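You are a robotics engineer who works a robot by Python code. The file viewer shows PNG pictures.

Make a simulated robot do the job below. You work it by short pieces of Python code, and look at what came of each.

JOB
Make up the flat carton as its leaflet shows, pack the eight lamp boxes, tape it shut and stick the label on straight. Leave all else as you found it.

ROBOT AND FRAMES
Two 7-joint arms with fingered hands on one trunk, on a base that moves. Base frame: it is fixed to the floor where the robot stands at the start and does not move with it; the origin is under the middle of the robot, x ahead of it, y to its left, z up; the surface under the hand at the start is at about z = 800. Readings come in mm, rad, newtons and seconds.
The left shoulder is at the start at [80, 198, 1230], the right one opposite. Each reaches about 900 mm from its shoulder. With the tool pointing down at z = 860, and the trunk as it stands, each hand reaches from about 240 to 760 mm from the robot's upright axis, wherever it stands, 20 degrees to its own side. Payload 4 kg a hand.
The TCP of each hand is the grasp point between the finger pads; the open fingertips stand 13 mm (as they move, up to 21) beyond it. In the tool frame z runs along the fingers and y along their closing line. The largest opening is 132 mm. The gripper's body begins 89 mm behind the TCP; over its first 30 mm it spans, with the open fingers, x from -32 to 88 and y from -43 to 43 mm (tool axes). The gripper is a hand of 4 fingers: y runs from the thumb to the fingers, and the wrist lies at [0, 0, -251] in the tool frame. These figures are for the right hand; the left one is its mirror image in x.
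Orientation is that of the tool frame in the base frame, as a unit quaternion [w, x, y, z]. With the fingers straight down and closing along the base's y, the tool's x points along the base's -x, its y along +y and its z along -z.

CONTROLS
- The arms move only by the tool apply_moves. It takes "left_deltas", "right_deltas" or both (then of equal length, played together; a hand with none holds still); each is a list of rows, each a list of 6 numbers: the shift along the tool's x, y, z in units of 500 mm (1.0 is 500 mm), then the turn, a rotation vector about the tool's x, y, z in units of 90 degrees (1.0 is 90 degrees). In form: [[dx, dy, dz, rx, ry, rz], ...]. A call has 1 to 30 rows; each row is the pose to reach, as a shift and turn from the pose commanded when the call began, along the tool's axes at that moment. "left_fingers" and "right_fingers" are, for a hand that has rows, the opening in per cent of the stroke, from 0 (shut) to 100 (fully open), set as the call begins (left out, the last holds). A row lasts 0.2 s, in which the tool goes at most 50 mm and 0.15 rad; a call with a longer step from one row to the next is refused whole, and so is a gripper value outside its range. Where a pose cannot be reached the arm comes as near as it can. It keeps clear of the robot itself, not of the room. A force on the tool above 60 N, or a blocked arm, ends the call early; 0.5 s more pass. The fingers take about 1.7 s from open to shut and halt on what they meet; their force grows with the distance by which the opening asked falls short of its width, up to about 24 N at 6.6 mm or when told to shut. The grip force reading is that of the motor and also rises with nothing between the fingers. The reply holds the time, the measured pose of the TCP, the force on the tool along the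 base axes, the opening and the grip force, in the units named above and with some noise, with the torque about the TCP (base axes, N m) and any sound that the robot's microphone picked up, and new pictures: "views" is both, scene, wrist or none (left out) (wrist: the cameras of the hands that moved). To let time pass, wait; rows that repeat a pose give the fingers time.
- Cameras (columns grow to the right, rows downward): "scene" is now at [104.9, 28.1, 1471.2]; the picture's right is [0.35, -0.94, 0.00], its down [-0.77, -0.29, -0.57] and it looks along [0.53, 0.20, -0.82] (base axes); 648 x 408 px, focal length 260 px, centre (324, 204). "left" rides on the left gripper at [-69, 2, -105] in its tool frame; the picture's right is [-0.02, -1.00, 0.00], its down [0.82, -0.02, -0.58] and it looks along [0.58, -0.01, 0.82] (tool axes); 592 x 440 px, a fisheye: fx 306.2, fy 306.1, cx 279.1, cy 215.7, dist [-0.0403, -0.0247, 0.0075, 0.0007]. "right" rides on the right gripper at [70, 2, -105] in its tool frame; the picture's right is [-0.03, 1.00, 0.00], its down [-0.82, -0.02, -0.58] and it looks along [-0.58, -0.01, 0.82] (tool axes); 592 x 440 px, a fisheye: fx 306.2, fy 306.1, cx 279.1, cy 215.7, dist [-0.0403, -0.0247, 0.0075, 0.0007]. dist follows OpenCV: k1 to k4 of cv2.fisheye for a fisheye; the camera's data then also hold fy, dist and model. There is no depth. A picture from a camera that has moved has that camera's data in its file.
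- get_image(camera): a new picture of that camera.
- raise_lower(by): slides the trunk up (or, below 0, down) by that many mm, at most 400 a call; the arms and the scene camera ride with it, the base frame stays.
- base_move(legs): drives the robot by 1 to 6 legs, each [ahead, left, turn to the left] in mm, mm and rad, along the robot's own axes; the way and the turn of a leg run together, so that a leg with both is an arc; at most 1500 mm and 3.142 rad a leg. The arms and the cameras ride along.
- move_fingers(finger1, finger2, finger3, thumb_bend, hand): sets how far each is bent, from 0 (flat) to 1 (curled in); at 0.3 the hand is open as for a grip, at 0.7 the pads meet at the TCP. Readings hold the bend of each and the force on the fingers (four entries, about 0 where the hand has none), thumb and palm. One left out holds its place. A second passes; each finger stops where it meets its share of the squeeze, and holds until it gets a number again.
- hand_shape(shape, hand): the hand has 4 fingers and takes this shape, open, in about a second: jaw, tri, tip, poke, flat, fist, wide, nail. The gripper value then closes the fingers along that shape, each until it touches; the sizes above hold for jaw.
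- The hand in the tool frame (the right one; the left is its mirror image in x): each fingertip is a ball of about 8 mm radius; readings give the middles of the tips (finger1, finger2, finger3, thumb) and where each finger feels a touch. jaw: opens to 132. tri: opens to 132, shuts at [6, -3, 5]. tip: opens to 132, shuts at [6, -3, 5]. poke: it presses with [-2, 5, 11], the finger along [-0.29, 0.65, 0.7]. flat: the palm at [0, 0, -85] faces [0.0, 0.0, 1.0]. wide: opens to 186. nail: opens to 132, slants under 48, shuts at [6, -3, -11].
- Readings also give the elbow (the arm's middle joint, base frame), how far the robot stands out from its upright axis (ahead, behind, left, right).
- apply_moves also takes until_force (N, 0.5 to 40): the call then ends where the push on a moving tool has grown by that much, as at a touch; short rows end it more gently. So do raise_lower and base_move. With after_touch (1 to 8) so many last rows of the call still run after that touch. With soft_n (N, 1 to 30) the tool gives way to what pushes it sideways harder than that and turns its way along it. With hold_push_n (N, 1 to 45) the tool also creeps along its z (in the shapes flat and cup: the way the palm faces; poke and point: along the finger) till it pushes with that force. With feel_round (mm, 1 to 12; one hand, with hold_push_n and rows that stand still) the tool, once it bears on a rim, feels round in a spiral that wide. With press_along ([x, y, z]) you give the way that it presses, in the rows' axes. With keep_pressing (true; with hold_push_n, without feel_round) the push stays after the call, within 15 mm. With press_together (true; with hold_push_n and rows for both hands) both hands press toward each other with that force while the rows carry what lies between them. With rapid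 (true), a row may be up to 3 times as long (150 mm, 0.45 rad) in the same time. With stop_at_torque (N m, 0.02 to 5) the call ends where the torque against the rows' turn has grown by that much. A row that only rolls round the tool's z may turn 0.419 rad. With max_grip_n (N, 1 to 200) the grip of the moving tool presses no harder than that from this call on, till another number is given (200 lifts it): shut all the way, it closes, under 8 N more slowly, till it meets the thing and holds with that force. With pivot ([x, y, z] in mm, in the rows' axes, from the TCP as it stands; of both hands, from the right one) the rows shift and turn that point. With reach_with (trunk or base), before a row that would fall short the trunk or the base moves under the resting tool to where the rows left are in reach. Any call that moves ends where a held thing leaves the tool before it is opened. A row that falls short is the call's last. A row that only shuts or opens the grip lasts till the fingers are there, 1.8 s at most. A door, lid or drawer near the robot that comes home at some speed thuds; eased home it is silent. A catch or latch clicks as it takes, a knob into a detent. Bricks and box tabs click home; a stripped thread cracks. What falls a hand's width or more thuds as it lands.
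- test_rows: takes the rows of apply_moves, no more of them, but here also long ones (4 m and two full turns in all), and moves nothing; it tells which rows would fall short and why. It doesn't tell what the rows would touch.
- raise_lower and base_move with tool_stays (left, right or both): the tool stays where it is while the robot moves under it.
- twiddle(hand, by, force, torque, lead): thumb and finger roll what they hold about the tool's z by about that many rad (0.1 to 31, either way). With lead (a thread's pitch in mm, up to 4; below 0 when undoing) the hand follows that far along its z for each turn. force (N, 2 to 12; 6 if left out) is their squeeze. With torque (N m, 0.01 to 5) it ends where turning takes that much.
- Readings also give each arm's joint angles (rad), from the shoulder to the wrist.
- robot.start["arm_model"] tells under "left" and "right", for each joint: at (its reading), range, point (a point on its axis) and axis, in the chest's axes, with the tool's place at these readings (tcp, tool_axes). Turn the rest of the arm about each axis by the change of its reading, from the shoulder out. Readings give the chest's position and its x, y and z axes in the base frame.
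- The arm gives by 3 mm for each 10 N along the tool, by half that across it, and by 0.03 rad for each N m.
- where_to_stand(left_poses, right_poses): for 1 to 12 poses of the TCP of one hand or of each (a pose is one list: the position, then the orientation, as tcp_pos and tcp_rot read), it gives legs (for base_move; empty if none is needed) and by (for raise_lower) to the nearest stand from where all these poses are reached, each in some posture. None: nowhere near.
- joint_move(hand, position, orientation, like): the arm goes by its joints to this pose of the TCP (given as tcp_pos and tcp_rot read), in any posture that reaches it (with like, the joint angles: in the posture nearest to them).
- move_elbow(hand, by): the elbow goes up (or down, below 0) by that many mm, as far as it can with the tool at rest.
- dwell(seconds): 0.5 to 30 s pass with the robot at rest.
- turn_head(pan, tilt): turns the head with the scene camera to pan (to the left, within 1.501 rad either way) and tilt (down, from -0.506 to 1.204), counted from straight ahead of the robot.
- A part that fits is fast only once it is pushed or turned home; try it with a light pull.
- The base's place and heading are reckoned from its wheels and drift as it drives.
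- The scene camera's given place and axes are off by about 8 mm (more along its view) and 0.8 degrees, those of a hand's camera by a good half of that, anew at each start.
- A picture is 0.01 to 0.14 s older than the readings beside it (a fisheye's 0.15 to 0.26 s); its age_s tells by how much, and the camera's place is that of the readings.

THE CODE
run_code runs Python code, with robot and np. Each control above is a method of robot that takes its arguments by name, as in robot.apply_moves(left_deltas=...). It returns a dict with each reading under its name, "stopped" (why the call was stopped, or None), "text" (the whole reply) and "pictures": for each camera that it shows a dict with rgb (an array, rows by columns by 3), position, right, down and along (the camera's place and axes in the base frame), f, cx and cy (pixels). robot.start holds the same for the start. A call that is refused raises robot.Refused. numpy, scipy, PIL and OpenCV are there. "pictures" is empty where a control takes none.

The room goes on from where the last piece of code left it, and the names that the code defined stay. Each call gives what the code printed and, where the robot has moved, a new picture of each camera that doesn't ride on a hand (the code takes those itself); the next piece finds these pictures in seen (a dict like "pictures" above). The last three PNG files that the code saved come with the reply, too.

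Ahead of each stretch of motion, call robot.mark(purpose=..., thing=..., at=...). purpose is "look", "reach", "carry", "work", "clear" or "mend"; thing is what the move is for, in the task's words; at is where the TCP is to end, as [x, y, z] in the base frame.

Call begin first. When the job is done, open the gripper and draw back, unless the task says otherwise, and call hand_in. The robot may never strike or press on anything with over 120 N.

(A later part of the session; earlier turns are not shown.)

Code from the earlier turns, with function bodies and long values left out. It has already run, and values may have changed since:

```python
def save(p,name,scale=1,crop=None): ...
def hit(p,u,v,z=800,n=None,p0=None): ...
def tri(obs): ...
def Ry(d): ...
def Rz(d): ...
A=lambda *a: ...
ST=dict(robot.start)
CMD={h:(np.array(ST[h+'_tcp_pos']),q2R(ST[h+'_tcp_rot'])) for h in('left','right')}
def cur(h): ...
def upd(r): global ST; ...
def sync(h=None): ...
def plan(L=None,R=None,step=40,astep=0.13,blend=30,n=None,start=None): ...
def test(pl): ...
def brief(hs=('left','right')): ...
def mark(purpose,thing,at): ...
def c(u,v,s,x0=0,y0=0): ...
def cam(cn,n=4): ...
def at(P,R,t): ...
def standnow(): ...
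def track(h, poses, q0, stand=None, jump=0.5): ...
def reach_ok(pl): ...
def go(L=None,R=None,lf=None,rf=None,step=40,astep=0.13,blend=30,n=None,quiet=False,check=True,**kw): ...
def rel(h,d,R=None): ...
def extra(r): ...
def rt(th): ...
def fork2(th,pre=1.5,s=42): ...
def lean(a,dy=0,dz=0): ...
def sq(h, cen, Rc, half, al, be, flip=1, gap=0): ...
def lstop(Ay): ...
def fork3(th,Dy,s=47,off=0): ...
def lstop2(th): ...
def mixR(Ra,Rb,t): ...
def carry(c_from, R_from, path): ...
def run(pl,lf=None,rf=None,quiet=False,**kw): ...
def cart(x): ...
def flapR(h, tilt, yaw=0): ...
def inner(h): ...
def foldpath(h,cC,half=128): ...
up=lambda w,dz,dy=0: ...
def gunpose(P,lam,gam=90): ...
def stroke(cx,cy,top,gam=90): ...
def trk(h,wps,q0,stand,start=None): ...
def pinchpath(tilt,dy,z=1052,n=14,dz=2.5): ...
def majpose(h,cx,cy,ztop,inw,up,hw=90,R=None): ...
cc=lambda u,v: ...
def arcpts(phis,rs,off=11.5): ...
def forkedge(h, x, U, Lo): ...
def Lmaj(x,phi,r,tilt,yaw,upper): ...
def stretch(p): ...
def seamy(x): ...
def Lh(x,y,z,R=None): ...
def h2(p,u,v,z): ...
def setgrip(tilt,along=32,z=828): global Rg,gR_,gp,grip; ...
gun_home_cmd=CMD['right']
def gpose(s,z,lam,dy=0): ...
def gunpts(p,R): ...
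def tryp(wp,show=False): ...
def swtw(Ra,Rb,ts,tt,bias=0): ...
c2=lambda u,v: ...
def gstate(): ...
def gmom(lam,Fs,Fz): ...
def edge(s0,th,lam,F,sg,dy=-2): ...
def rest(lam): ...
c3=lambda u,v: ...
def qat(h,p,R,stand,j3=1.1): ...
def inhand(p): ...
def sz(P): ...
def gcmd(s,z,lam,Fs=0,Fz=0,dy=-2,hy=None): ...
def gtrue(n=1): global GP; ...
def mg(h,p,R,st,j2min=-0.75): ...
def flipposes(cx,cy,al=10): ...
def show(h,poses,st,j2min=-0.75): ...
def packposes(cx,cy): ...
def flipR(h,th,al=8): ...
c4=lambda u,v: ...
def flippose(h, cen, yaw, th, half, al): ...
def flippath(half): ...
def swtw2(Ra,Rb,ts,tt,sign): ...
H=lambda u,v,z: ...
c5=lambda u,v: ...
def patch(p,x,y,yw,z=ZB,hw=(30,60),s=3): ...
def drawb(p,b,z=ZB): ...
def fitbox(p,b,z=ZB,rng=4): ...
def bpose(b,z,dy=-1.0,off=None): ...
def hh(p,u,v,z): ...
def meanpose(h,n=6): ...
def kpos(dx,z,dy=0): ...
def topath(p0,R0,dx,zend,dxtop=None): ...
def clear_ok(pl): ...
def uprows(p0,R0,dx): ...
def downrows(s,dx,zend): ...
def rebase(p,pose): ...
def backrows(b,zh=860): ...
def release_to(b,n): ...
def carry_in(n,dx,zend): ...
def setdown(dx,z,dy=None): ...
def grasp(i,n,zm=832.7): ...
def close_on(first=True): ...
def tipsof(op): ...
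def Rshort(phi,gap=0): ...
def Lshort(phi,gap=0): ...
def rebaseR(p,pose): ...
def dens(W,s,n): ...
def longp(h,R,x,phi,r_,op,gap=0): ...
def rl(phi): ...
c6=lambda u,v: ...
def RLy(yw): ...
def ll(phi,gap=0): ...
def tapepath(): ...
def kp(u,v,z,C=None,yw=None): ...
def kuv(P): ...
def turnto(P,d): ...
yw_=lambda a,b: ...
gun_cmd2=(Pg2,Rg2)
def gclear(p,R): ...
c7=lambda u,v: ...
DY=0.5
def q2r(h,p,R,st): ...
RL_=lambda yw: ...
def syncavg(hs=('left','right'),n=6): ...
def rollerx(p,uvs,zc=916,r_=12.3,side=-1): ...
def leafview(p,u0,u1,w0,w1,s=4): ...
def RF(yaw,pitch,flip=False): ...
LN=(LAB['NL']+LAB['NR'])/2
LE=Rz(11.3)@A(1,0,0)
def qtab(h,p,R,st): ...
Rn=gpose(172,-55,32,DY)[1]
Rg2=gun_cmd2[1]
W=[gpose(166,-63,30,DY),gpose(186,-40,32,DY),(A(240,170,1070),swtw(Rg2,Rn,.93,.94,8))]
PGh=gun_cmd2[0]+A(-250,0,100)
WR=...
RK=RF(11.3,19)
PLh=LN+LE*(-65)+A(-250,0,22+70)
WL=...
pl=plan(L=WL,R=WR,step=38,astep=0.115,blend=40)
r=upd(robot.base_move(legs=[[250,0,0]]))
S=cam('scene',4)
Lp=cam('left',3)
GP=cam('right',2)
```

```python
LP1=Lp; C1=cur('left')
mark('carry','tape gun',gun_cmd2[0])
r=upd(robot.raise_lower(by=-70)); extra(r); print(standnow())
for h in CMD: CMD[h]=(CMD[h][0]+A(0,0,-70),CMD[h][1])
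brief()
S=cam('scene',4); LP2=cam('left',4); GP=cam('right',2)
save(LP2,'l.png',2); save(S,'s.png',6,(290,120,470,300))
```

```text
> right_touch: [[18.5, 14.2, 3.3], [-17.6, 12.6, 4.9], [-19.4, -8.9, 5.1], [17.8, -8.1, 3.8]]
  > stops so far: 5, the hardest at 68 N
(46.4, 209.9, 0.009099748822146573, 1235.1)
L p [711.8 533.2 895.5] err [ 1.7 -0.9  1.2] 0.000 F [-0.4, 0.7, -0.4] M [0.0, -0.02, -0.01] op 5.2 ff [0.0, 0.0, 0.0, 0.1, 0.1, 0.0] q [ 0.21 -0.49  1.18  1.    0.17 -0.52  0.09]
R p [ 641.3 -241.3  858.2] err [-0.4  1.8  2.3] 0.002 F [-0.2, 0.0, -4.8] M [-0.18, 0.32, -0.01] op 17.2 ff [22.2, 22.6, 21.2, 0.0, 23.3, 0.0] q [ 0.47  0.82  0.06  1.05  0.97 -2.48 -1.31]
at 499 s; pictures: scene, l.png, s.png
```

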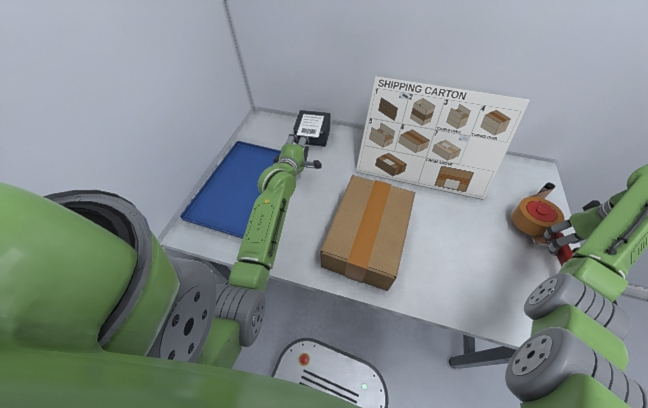

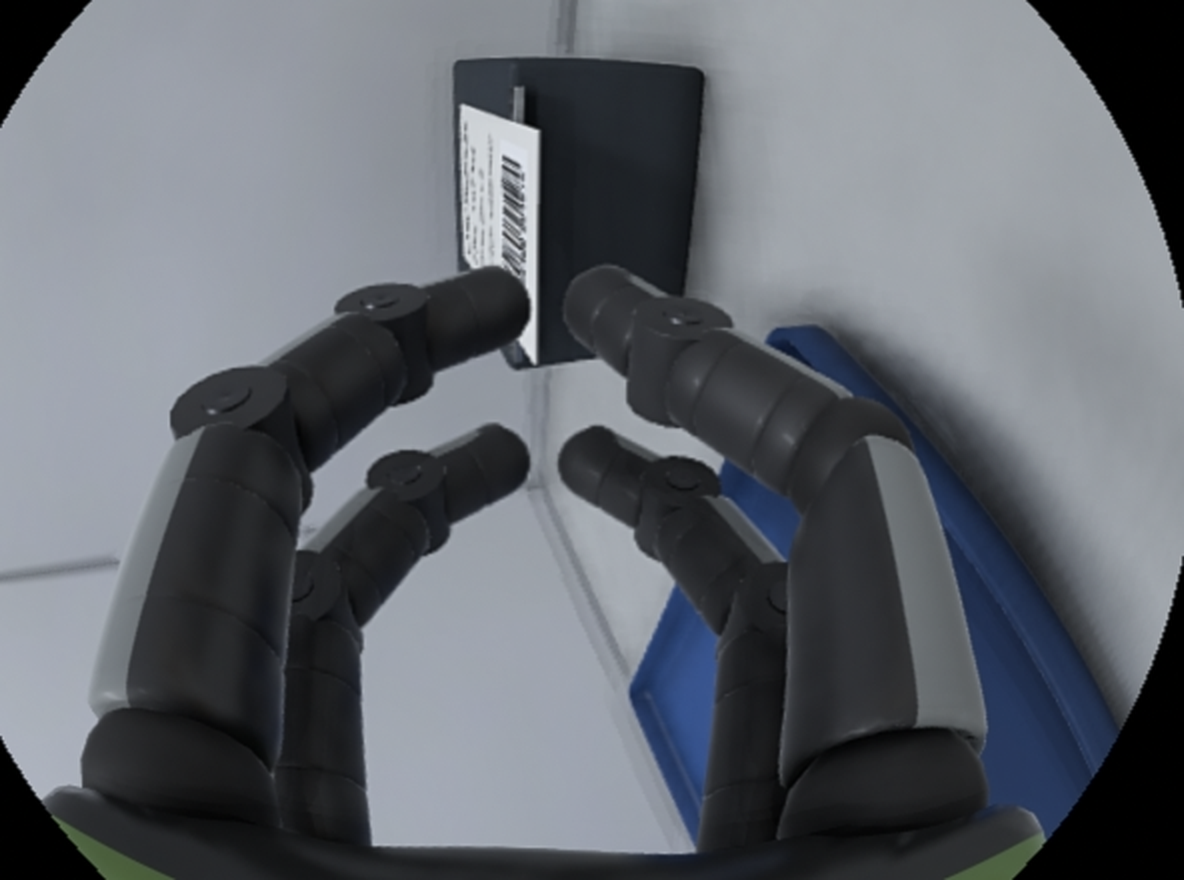

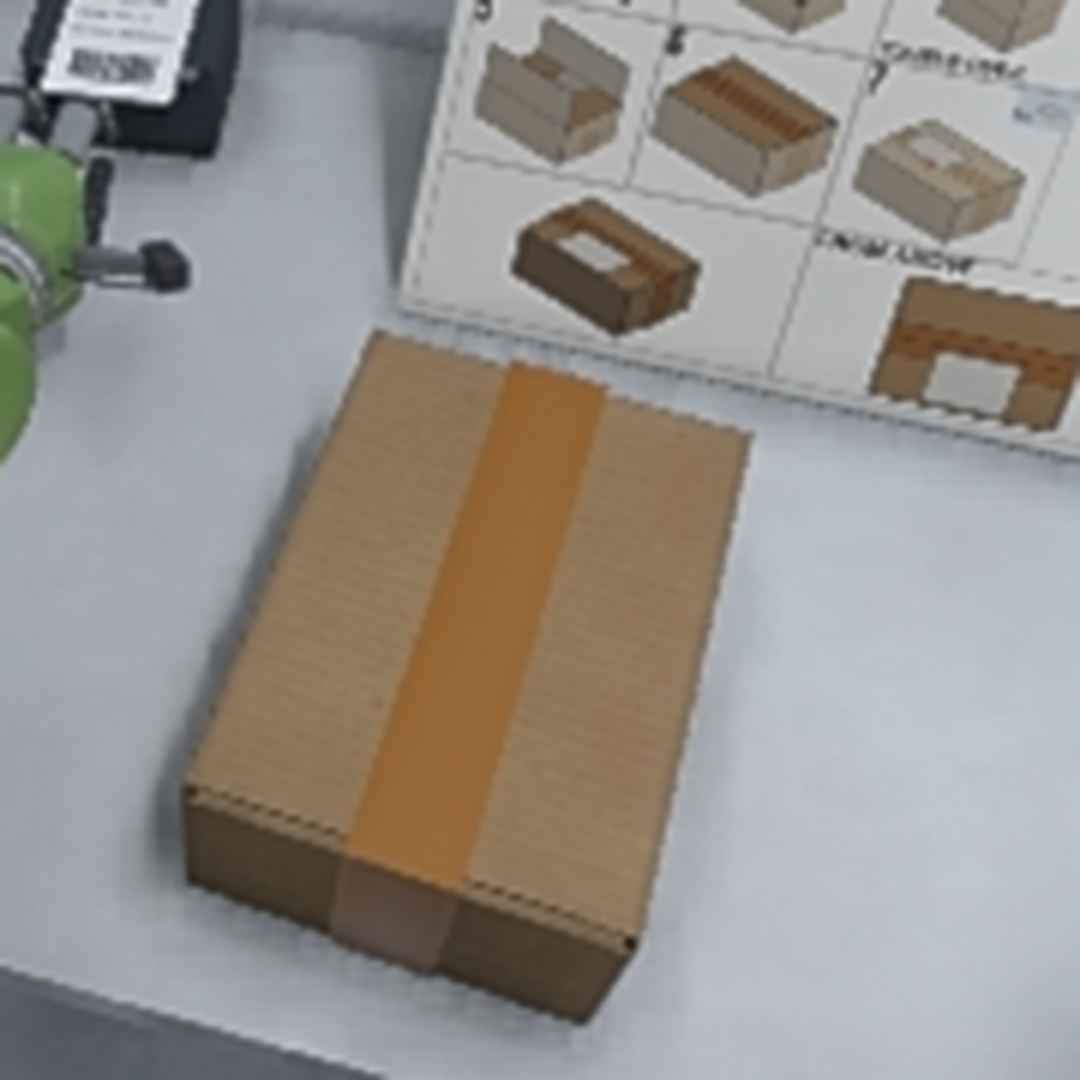

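```python
Rgd=gun_home_cmd[1]@Rz(-1.2); Pgd=A(640,-246.5,828.5)
mark('carry','tape gun',Pgd)
r=go(R=[(Pgd+A(0,0,12),Rgd),(Pgd,Rgd)],step=7,blend=4)
Q1=rebase(LP1,(CMD['left'][0]+A(0,0,70),CMD['left'][1])); Q2=rebase(LP2,CMD['left'])
for nm,a,b in [('NR',(743,136),(540,130)),('FR',(601,101),(461,105)),('FL',(594,244),(463,258)),('boxNRb',(835,94),(704,70)),('boxFRt',(586,60),(453,61))]:
    print(nm,*[np.round(x,1) for x in tri([(Q1,*c(*a,2)),(Q2,*c(*b,2))])])
for zz in (874,876):
    print(zz,[hh(Q1,*uv,zz).round(1)[:2] for uv in [(743,136),(722,305),(601,101),(594,244),(668,298)]],[hh(Q2,*uv,zz).round(1)[:2] for uv in [(540,130),(537,364)]])
print('table',hh(Q1,835,94,800.5),hh(Q2,704,70,800.5))
c8=lambda u,v: c(u,v,6,290,120)
KP={nm:hit(S,*c8(*uv),z=z) for nm,uv,z in [('NL',(183,787),903),('NR',(639,945),903),('FR',(754,434),904),('FL',(376,328),904)]}
for k,v in KP.items(): print(k,v.round(1))
```

```text
> right_touch: [[19.5, 14.7, 4.4], [-18.0, 13.8, 3.5], [-18.8, -9.0, 5.0], [18.2, -7.7, 3.6]]
  > stops so far: 5, the hardest at 68 N
R p [ 640.  -245.5  829.5] err [0. 1. 1.] 0.011 F [0.0, -0.3, -1.4] M [0.0, -0.07, 0.0] op 16.8 ff [20.0, 24.3, 24.1, 0.0, 20.7, 0.0] q [ 0.48  0.81  0.01  1.04  0.88 -2.34 -1.46]
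NR [789.8 509.1 872.2] [[-0.   0. ]
 [-0.  -0.1]]
FR [906.9 534.  873.1] [[ 0.   0.2]
 [-0.  -0.2]]
FL [888.7 609.8 874.6] [[ 0.   0.3]
 [-0.  -0.3]]
boxNRb [828.5 495.3 797.4] [[ 0.  -0.2]
 [-0.   0.2]]
boxFRt [933.5 516.8 872.9] [[ 0.  -0.1]
 [-0.   0.1]]
874 [array([787.5, 508.3]), array([774.9, 569.6]), array([904.8, 533.1]), array([890.2, 610.2]), array([810.1, 591. ])] [array([784.4, 507.3]), array([769.9, 581.2])]
876 [array([784.9, 507.4]), array([772.5, 567.7]), array([900.3, 531.8]), array([885.8, 607.6]), array([807.1, 588.7])] [array([778.3, 505.2]), array([764.4, 576.3])]
table [825.32839    494.84293475 800.5       ] [823.67537202 494.17541227 800.5       ]
NL [383.2 334.6 903. ]
NR [385.7 149.8 903. ]
FR [644.7 152.1 904. ]
FL [643.1 336.4 904. ]
at 501 s; pictures: scene
```

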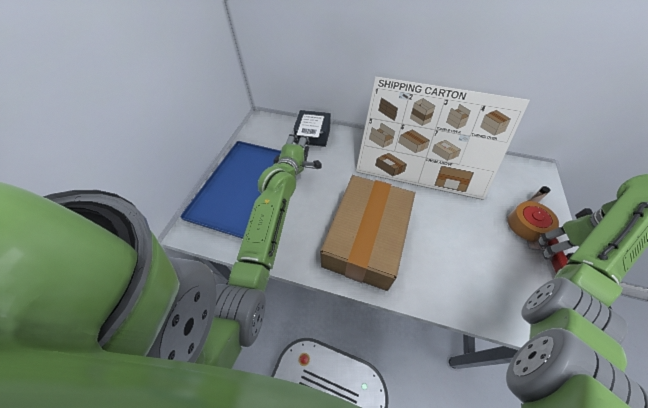

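```python
def RPin(az=60,t=35):
    h=Rz(az)@A(1,0,0); t=np.radians(t); z=h*np.sin(t)+A(0,0,-np.cos(t)); x=h*np.cos(t)+A(0,0,np.sin(t))
    return np.column_stack([x,np.cross(z,x),z])
RN=RPin(); LYAW=11.9; LE=Rz(LYAW)@A(1,0,0); LNm=A(782.3,544.7,872.2)
RK=RF(LYAW,12); PK=LNm+LE*12-RK[:,2]*5; print(PK)
Rc=CMD['right'][1]
WR=[(Pgd+A(0,0,55),Rc),(A(680,-150,935),swtw(Rc,RN,.2,.3)),(A(720,-30,960),swtw(Rc,RN,.6,.7)),(A(738,80,960),RN)]
plR=plan(R=WR,step=38,astep=0.125,blend=35)['right']; plR=[CMD['right']]*2+plR; N=len(plR)
m,path=track('right',plR,ST['right_joint angles']); print(N,m); print(path[::3] if m>-5 else path)
plL=dens([(PK-LE*38+A(0,0,3),RK),(PK,RK),(PK,RK)],CMD['left'],[6,6,N-12])
m,path=track('left',plL,ST['left_joint angles']); print(m); print(path[::4] if m>-5 else path)
print(test({'left':plL,'right':plR}))
PT=A(-18,0,5)
for st in [(-160,209,0,1235)]:
    print(qtab('right',at(A(552,289,918),RN,PT),RN,st)); print(qtab('left',A(462,289,939),RF(0,19),st))
```

```text
[789.25647674 546.16595958 873.23955845]
23 0.38
[[ 0.48  0.68  0.39  0.7   0.78 -2.21 -1.55]
 [ 0.46  0.67  0.57  0.64  0.94 -2.41 -1.27]
 [ 0.39  0.64  0.77  0.47  1.   -2.4  -0.83]
 [ 0.33  0.67  0.73  0.54  1.13 -2.48 -0.32]
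 [ 0.29  0.66  0.77  0.5   1.19 -2.43  0.08]
 [ 0.24  0.62  0.85  0.47  1.2  -2.32  0.43]
 [ 0.19  0.57  0.89  0.48  1.23 -2.22  0.78]
 [ 0.14  0.49  0.92  0.53  1.24 -2.08  1.11]]
0.7
[[ 0.2  -0.3   0.79  1.27  0.17 -0.6   0.13]
 [ 0.19 -0.28  0.94  0.94  0.06 -0.3   0.09]
 [ 0.19 -0.11  0.73  0.97  0.05 -0.28  0.09]
 [ 0.19  0.01  0.61  0.98  0.05 -0.28  0.09]
 [ 0.19  0.01  0.61  0.98  0.05 -0.28  0.09]
 [ 0.19  0.01  0.61  0.98  0.05 -0.28  0.09]]
every row is in reach
[[-0.28  0.75  0.8   0.11  0.86 -1.46  1.17]
 [-0.28  0.73  0.7   0.31  0.88 -1.54  1.23]
 [-0.28  0.78  0.43  0.65  0.92 -1.68  1.33]
 [-0.28  0.92  0.04  0.97  0.96 -1.77  1.4 ]]
[[-0.37 -0.79  1.53  0.96 -0.48 -0.68  0.87]
 [-0.37 -0.65  1.24  1.21 -0.37 -0.79  0.79]
 [-0.37 -0.39  0.78  1.58 -0.24 -0.94  0.73]
 [-0.37 -0.08  0.21  1.95 -0.16 -1.06  0.7 ]]
at 501 s; pictures: scene
```

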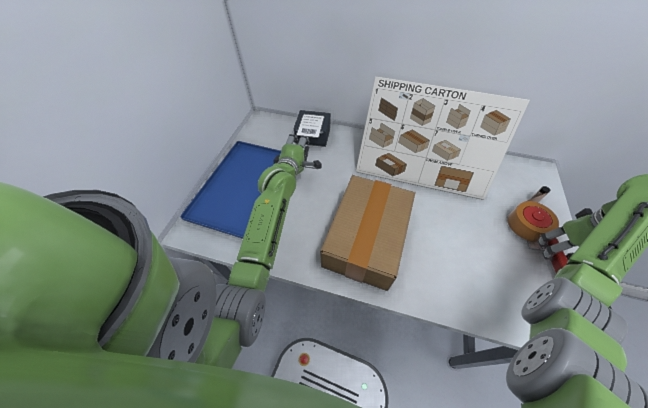

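```python
WR[0]=(Pgd+A(0,0,72),Rc); WR[1]=(A(680,-150,945),WR[1][1])
plR=plan(R=WR,step=38,astep=0.125,blend=30)['right']; plR=[CMD['right']]*2+plR; N=len(plR)
plL=[CMD['left']]*(N-14)+dens([(PK-LE*38+A(0,0,2),RK),(PK,RK)],CMD['left'],[7,7])
mark('reach','label',PK)
r=run({'left':plL,'right':plR},lf=18,rf=30)
S=cam('scene',4); Lp=cam('left',3); Rp=cam('right',4)
save(Lp,'l.png',2); save(Rp,'r.png',2)
```

```text
> stops so far: 5, the hardest at 68 N
L p [791.  544.  874.8] err [ 1.7 -2.2  1.6] 0.005 F [0.0, -0.4, 0.4] M [-0.03, 0.02, -0.02] op 22.8 ff [0.1, 0.0, 0.0, 0.0, 0.0, 0.1] q [ 0.19 -0.07  0.84  0.76  0.04 -0.2   0.06]
R p [735.5  83.2 960.7] err [-2.5  3.2  0.7] 0.005 F [-0.3, -0.6, -0.1] M [-0.01, 0.01, 0.05] op 39.5 ff [0.0, 0.1, 0.0, 0.0, 0.0, 0.0] q [ 0.11  0.42  1.02  0.49  1.21 -1.99  1.19]
at 508 s; pictures: scene, l.png, r.png
```

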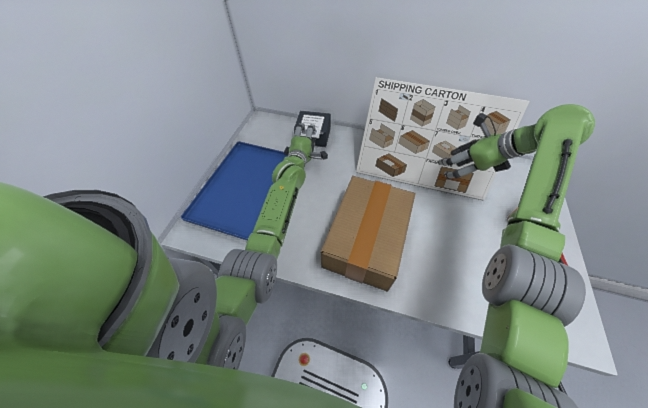

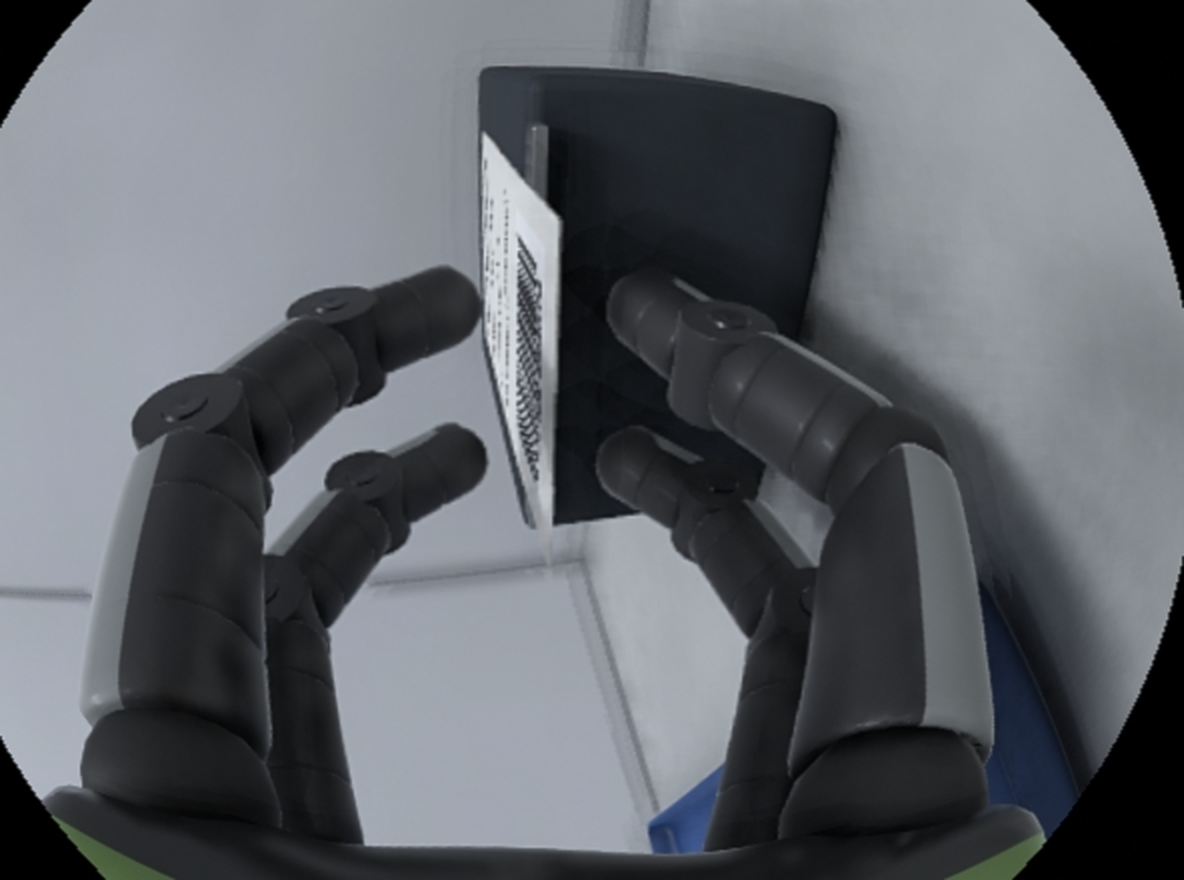

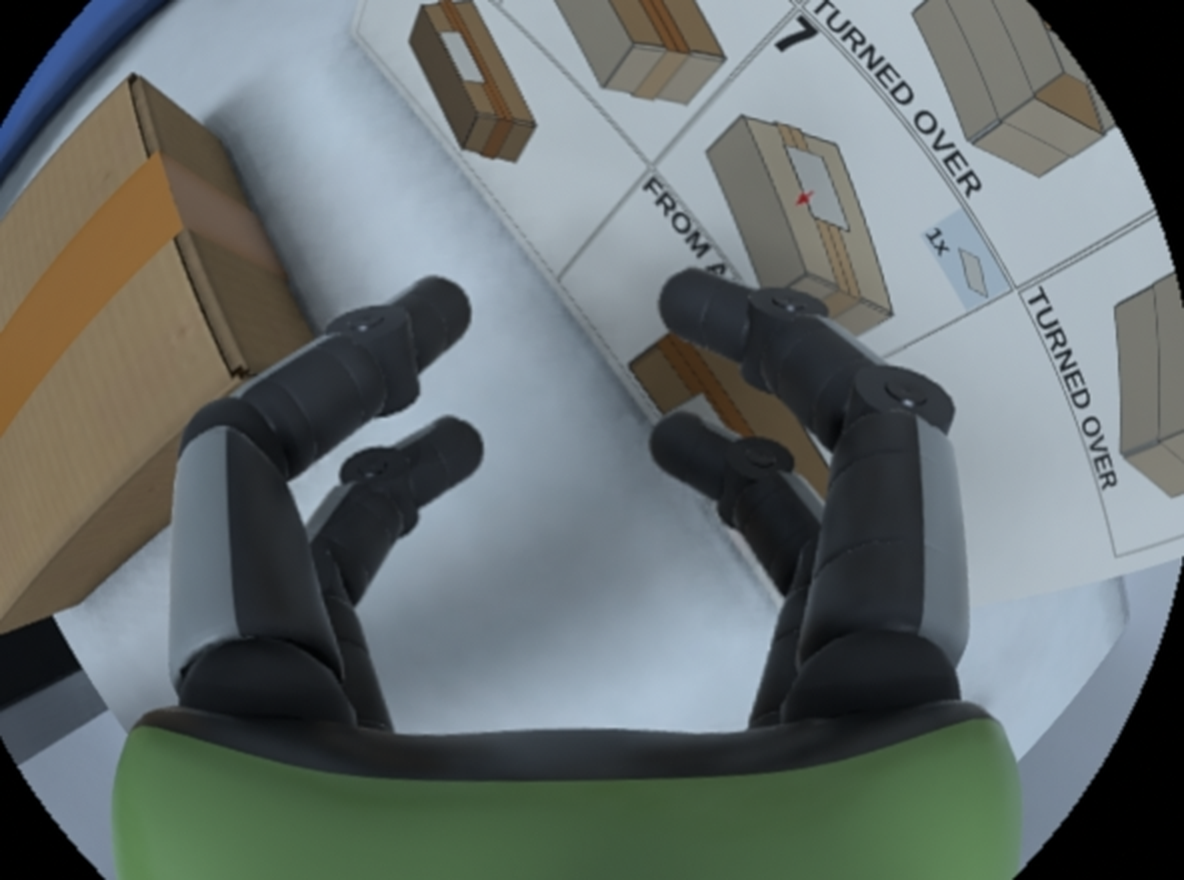

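```python
Lp=cam('left',3); Q3=rebase(Lp,CMD['left']); save(Lp,'l.png',2)
P0,R0=CMD['left']
for nm,obs in [('NR',[(Q1,743,136),(Q2,540,130),(Q3,561,219)]),('NL',[(Q2,537,364),(Q3,549,563)]),('FR',[(Q1,601,101),(Q2,461,105),(Q3,484,132)])]:
    X,e=tri([(p,*c(u,v,2)) for p,u,v in obs]); print(nm,X.round(1),(R0.T@(X-P0)).round(1),e)
```

```text
NR [789.9 509.2 872.1] [-36.3  -2.6  -6.5] [array([0. , 0.1]), array([0.2, 0. ]), array([-0.3, -0.3])]
NL [772.4 583.5 873.1] [40.  -2.  -8.6] [array([0., 0.]), array([-0.1, -0. ])]
FR [906.1 533.9 873.3] [-36.   23.3 109.3] [array([0.1, 0.4]), array([-0.1, -0. ]), array([-0. , -0.5])]
at 508 s; pictures: l.png
```

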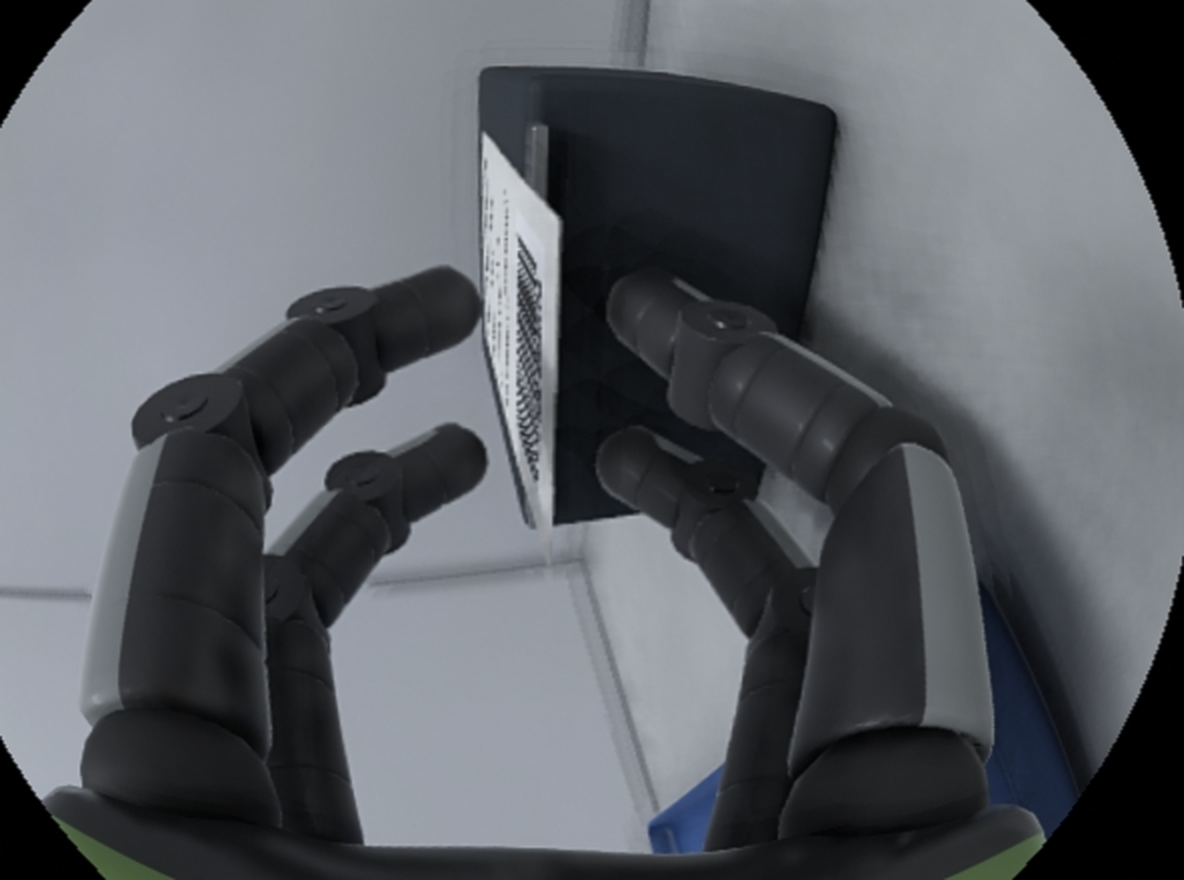

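```python
mark('reach','label',PK)
r=go(L=[CMD['left']],lf=0,max_grip_n=12,check=False)
r=upd(robot.dwell(seconds=0.5)); extra(r); brief(['left']); print(np.array(ST['left_fingertips']),ST['left_grasp_force'])
Lp=cam('left',2); save(Lp,'l.png',2)
```

```text
> left_mean force: [-0.11, 0.34, 0.46]
  > left_touch: [[-19.5, 3.5, 5.5], [18.4, 1.9, 6.5], [18.4, 1.1, 3.6], [-18.2, 2.4, 5.3]]
  > right_mean force: [0.08, -0.04, 0.18]
  > stops so far: 5, the hardest at 68 N
L p [792.  544.4 876.9] err [ 2.7 -1.8  3.7] 0.003 F [0.5, 0.8, 0.6] M [0.04, -0.05, -0.07] op 0.0 ff [5.5, 5.5, 0.6, 0.1, 1.4, 0.1] q [ 0.19 -0.06  0.84  0.76  0.04 -0.2   0.06]
  > left_mean force: [1.74, 1.37, 2.24]
  > left_touch: [[-18.5, 2.1, 5.9], [18.2, 2.7, 5.1], [18.1, 0.4, 3.1], [-19.1, 1.1, 4.2]]
  > right_mean force: [-0.31, 0.01, 0.29]
  > stops so far: 5, the hardest at 68 N
L p [793.7 546.5 875.5] err [4.4 0.3 2.3] 0.007 F [2.8, 0.9, 1.8] M [0.0, -0.05, -0.02] op 0.0 ff [10.3, 10.5, 7.5, 0.0, 10.1, 0.1] q [ 0.19 -0.06  0.84  0.76  0.04 -0.2   0.05]
[[-17.8   7.8   4.3]
 [ 18.2   6.2   4.9]
 [ 17.4  -5.    4.5]
 [-19.7  -3.4   5.1]] 12.1
at 509 s; pictures: scene, l.png
```

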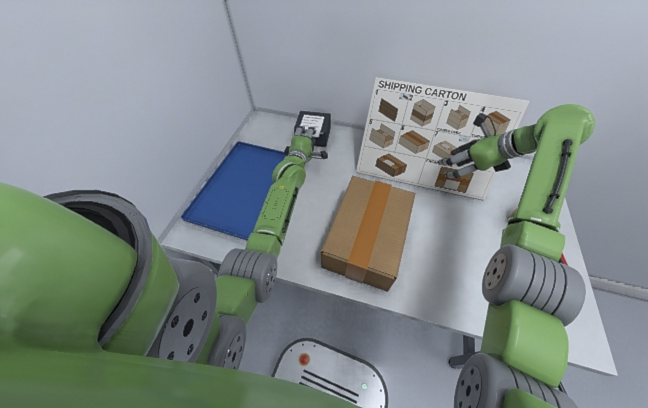

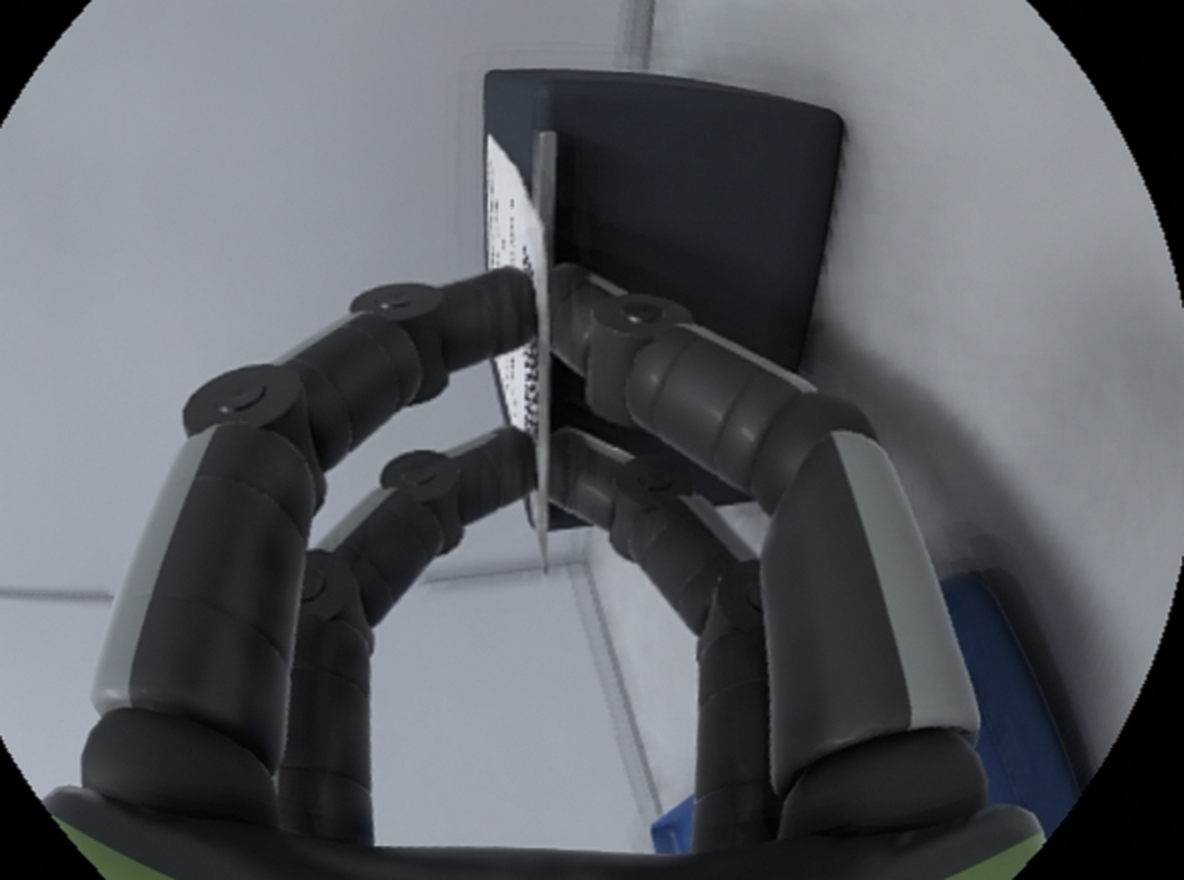

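```python
W=[rel('left',-LE*10+A(0,0,6)),rel('left',-LE*26+A(0,0,22))]
mark('work','label (peel it off)',W[-1][0])
r=go(L=W,step=5,blend=3); print(np.array(ST['left_fingertips']))
Lp=cam('left',2); save(Lp,'l.png',2); S=cam('scene',4); save(S,'s.png',9,(270,90,360,180))
```

```text
> left_touch: [[-18.9, 2.3, 5.2], [17.7, 0.2, 5.0], [18.4, 1.3, 5.0], [-18.8, 2.0, 4.9]]
  > stops so far: 5, the hardest at 68 N
L p [764.5 539.1 894.9] err [ 0.7 -1.7 -0.3] 0.003 F [-1.6, 0.3, 0.6] M [-0.01, 0.0, 0.0] op 0.0 ff [10.6, 9.5, 9.3, 0.1, 10.6, 0.0] q [ 0.19 -0.22  0.95  0.88  0.07 -0.29  0.08]
[[-18.3   7.1   5.3]
 [ 18.2   6.2   4.9]
 [ 17.4  -5.    4.5]
 [-19.2  -3.1   5.2]]
at 511 s; pictures: scene, l.png, s.png
```

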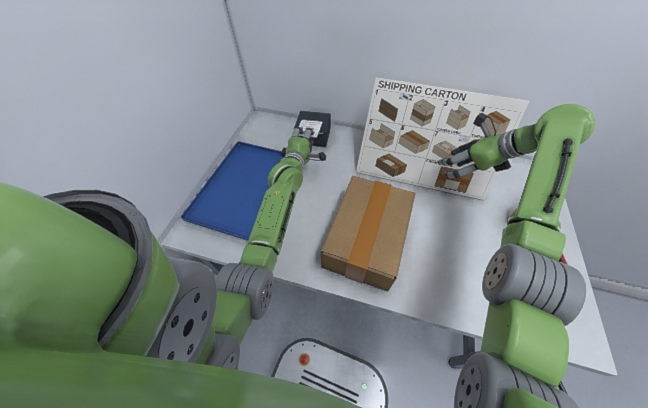

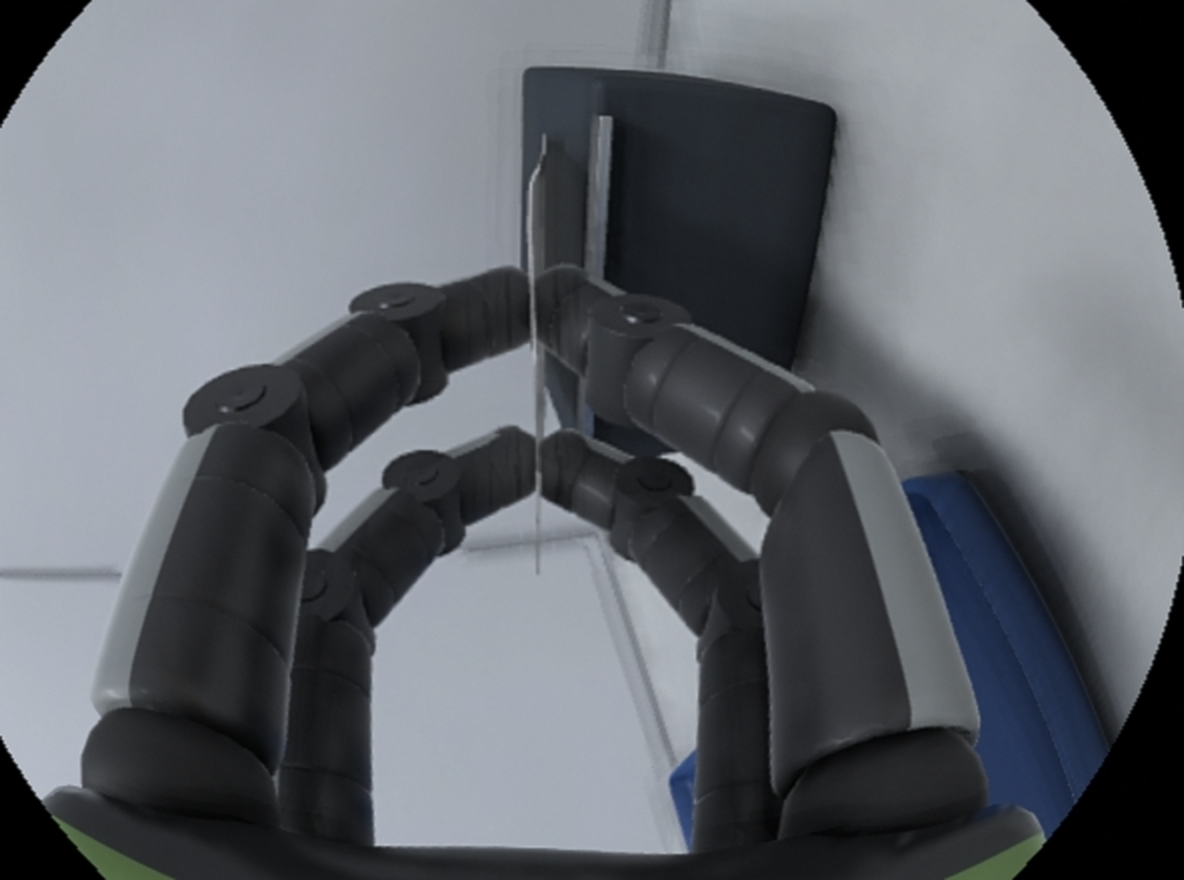

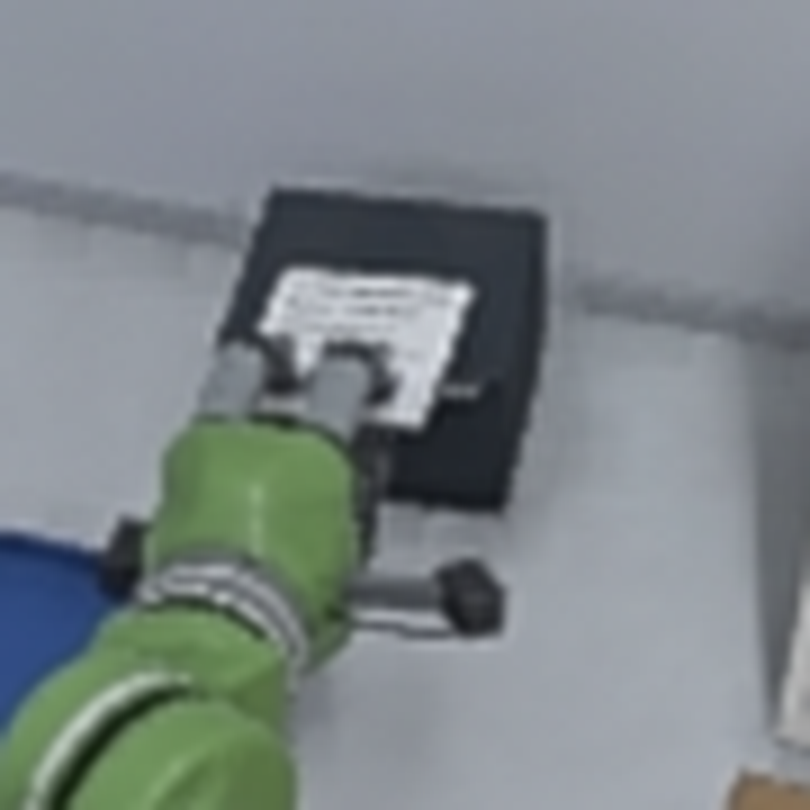

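```python
RC=RF(6,14)
W=[rel('left',-LE*25+A(0,0,45)),(A(690,470,985),RC)]
mark('carry','label',A(462,289,940))
r=go(L=W,step=22,blend=25)
r=upd(robot.dwell(seconds=0.5))
Lp=cam('left',2); save(Lp,'l.png',2); S=cam('scene',4); save(S,'s.png',9,(280,80,370,170)); Rp=cam('right',2); save(Rp,'r.png',1)
```

```text
> left_touch: [[-19.5, 2.4, 5.0], [16.5, 0.2, 5.1], [17.5, 0.1, 3.6], [-18.8, 1.7, 5.0]]
  > stops so far: 5, the hardest at 68 N
L p [692.1 468.1 987.1] err [ 2.1 -1.9  2.1] 0.005 F [-0.2, -0.3, 0.1] M [0.0, -0.01, 0.01] op 0.0 ff [10.8, 8.9, 8.8, 0.0, 10.5, 0.1] q [ 0.1  -0.64  1.26  1.26  0.16 -0.65  0.16]
at 514 s; pictures: scene, l.png, s.png, r.png
```

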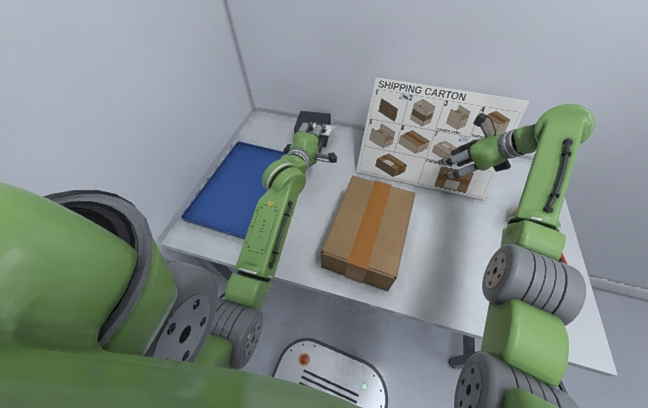

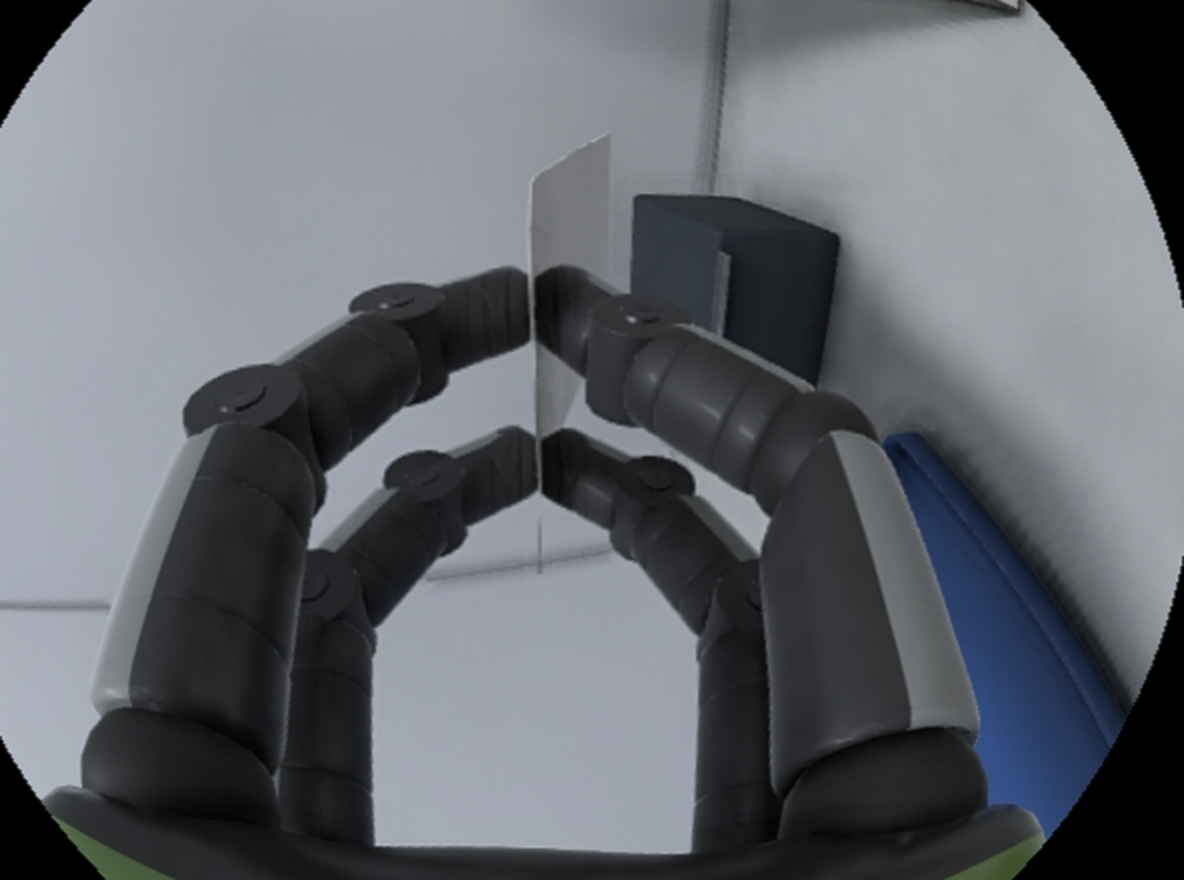

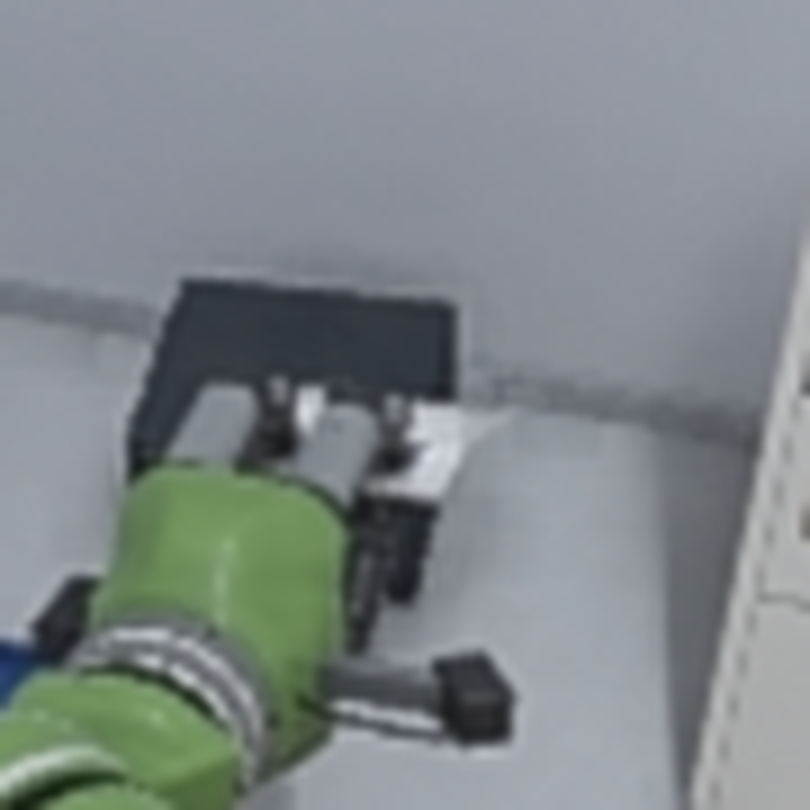

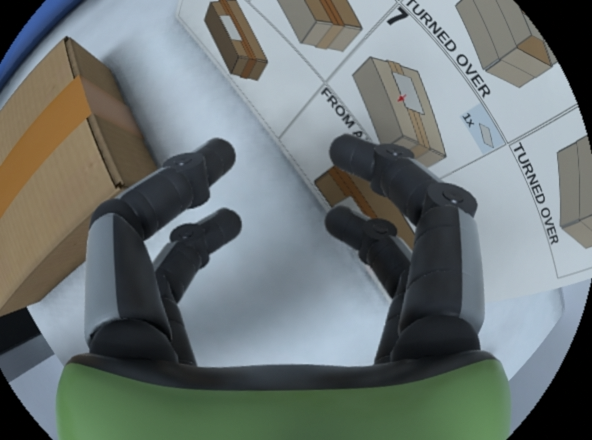

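```python
mark('carry','label',A(462,289,940))
r=upd(robot.base_move(legs=[[-212,50,0]])); extra(r); print(standnow()); sync(); brief()
S=cam('scene',6); Rp=cam('right',3); Lp=cam('left',2)
save(S,'s.png',7,(320,110,470,250)); save(Rp,'r.png',2); save(Lp,'l.png',2)
```

```text
> left_touch: [[-19.0, 1.7, 5.4], [17.7, 1.2, 5.4], [18.3, 0.2, 4.1], [-18.3, 1.2, 5.2]]
  > stops so far: 5, the hardest at 68 N
(-168.6, 258.7, 0.0036999831158053536, 1238.8)
L p [481.6 514.6 984.6] err [0. 0. 0.] 0.000 F [0.1, 0.9, 0.2] M [0.01, -0.01, 0.0] op 0.0 ff [11.6, 8.8, 8.9, 0.0, 11.6, 0.1] q [ 0.1  -0.64  1.26  1.26  0.17 -0.64  0.16]
R p [522.3 128.9 960.8] err [0. 0. 0.] 0.000 F [-0.2, -0.9, 0.0] M [0.03, 0.02, 0.05] op 39.5 ff [0.0, 0.0, 0.0, 0.0, 0.0, 0.0] q [ 0.11  0.43  1.01  0.48  1.21 -1.99  1.19]
at 516 s; pictures: scene, s.png, r.png, l.png
```

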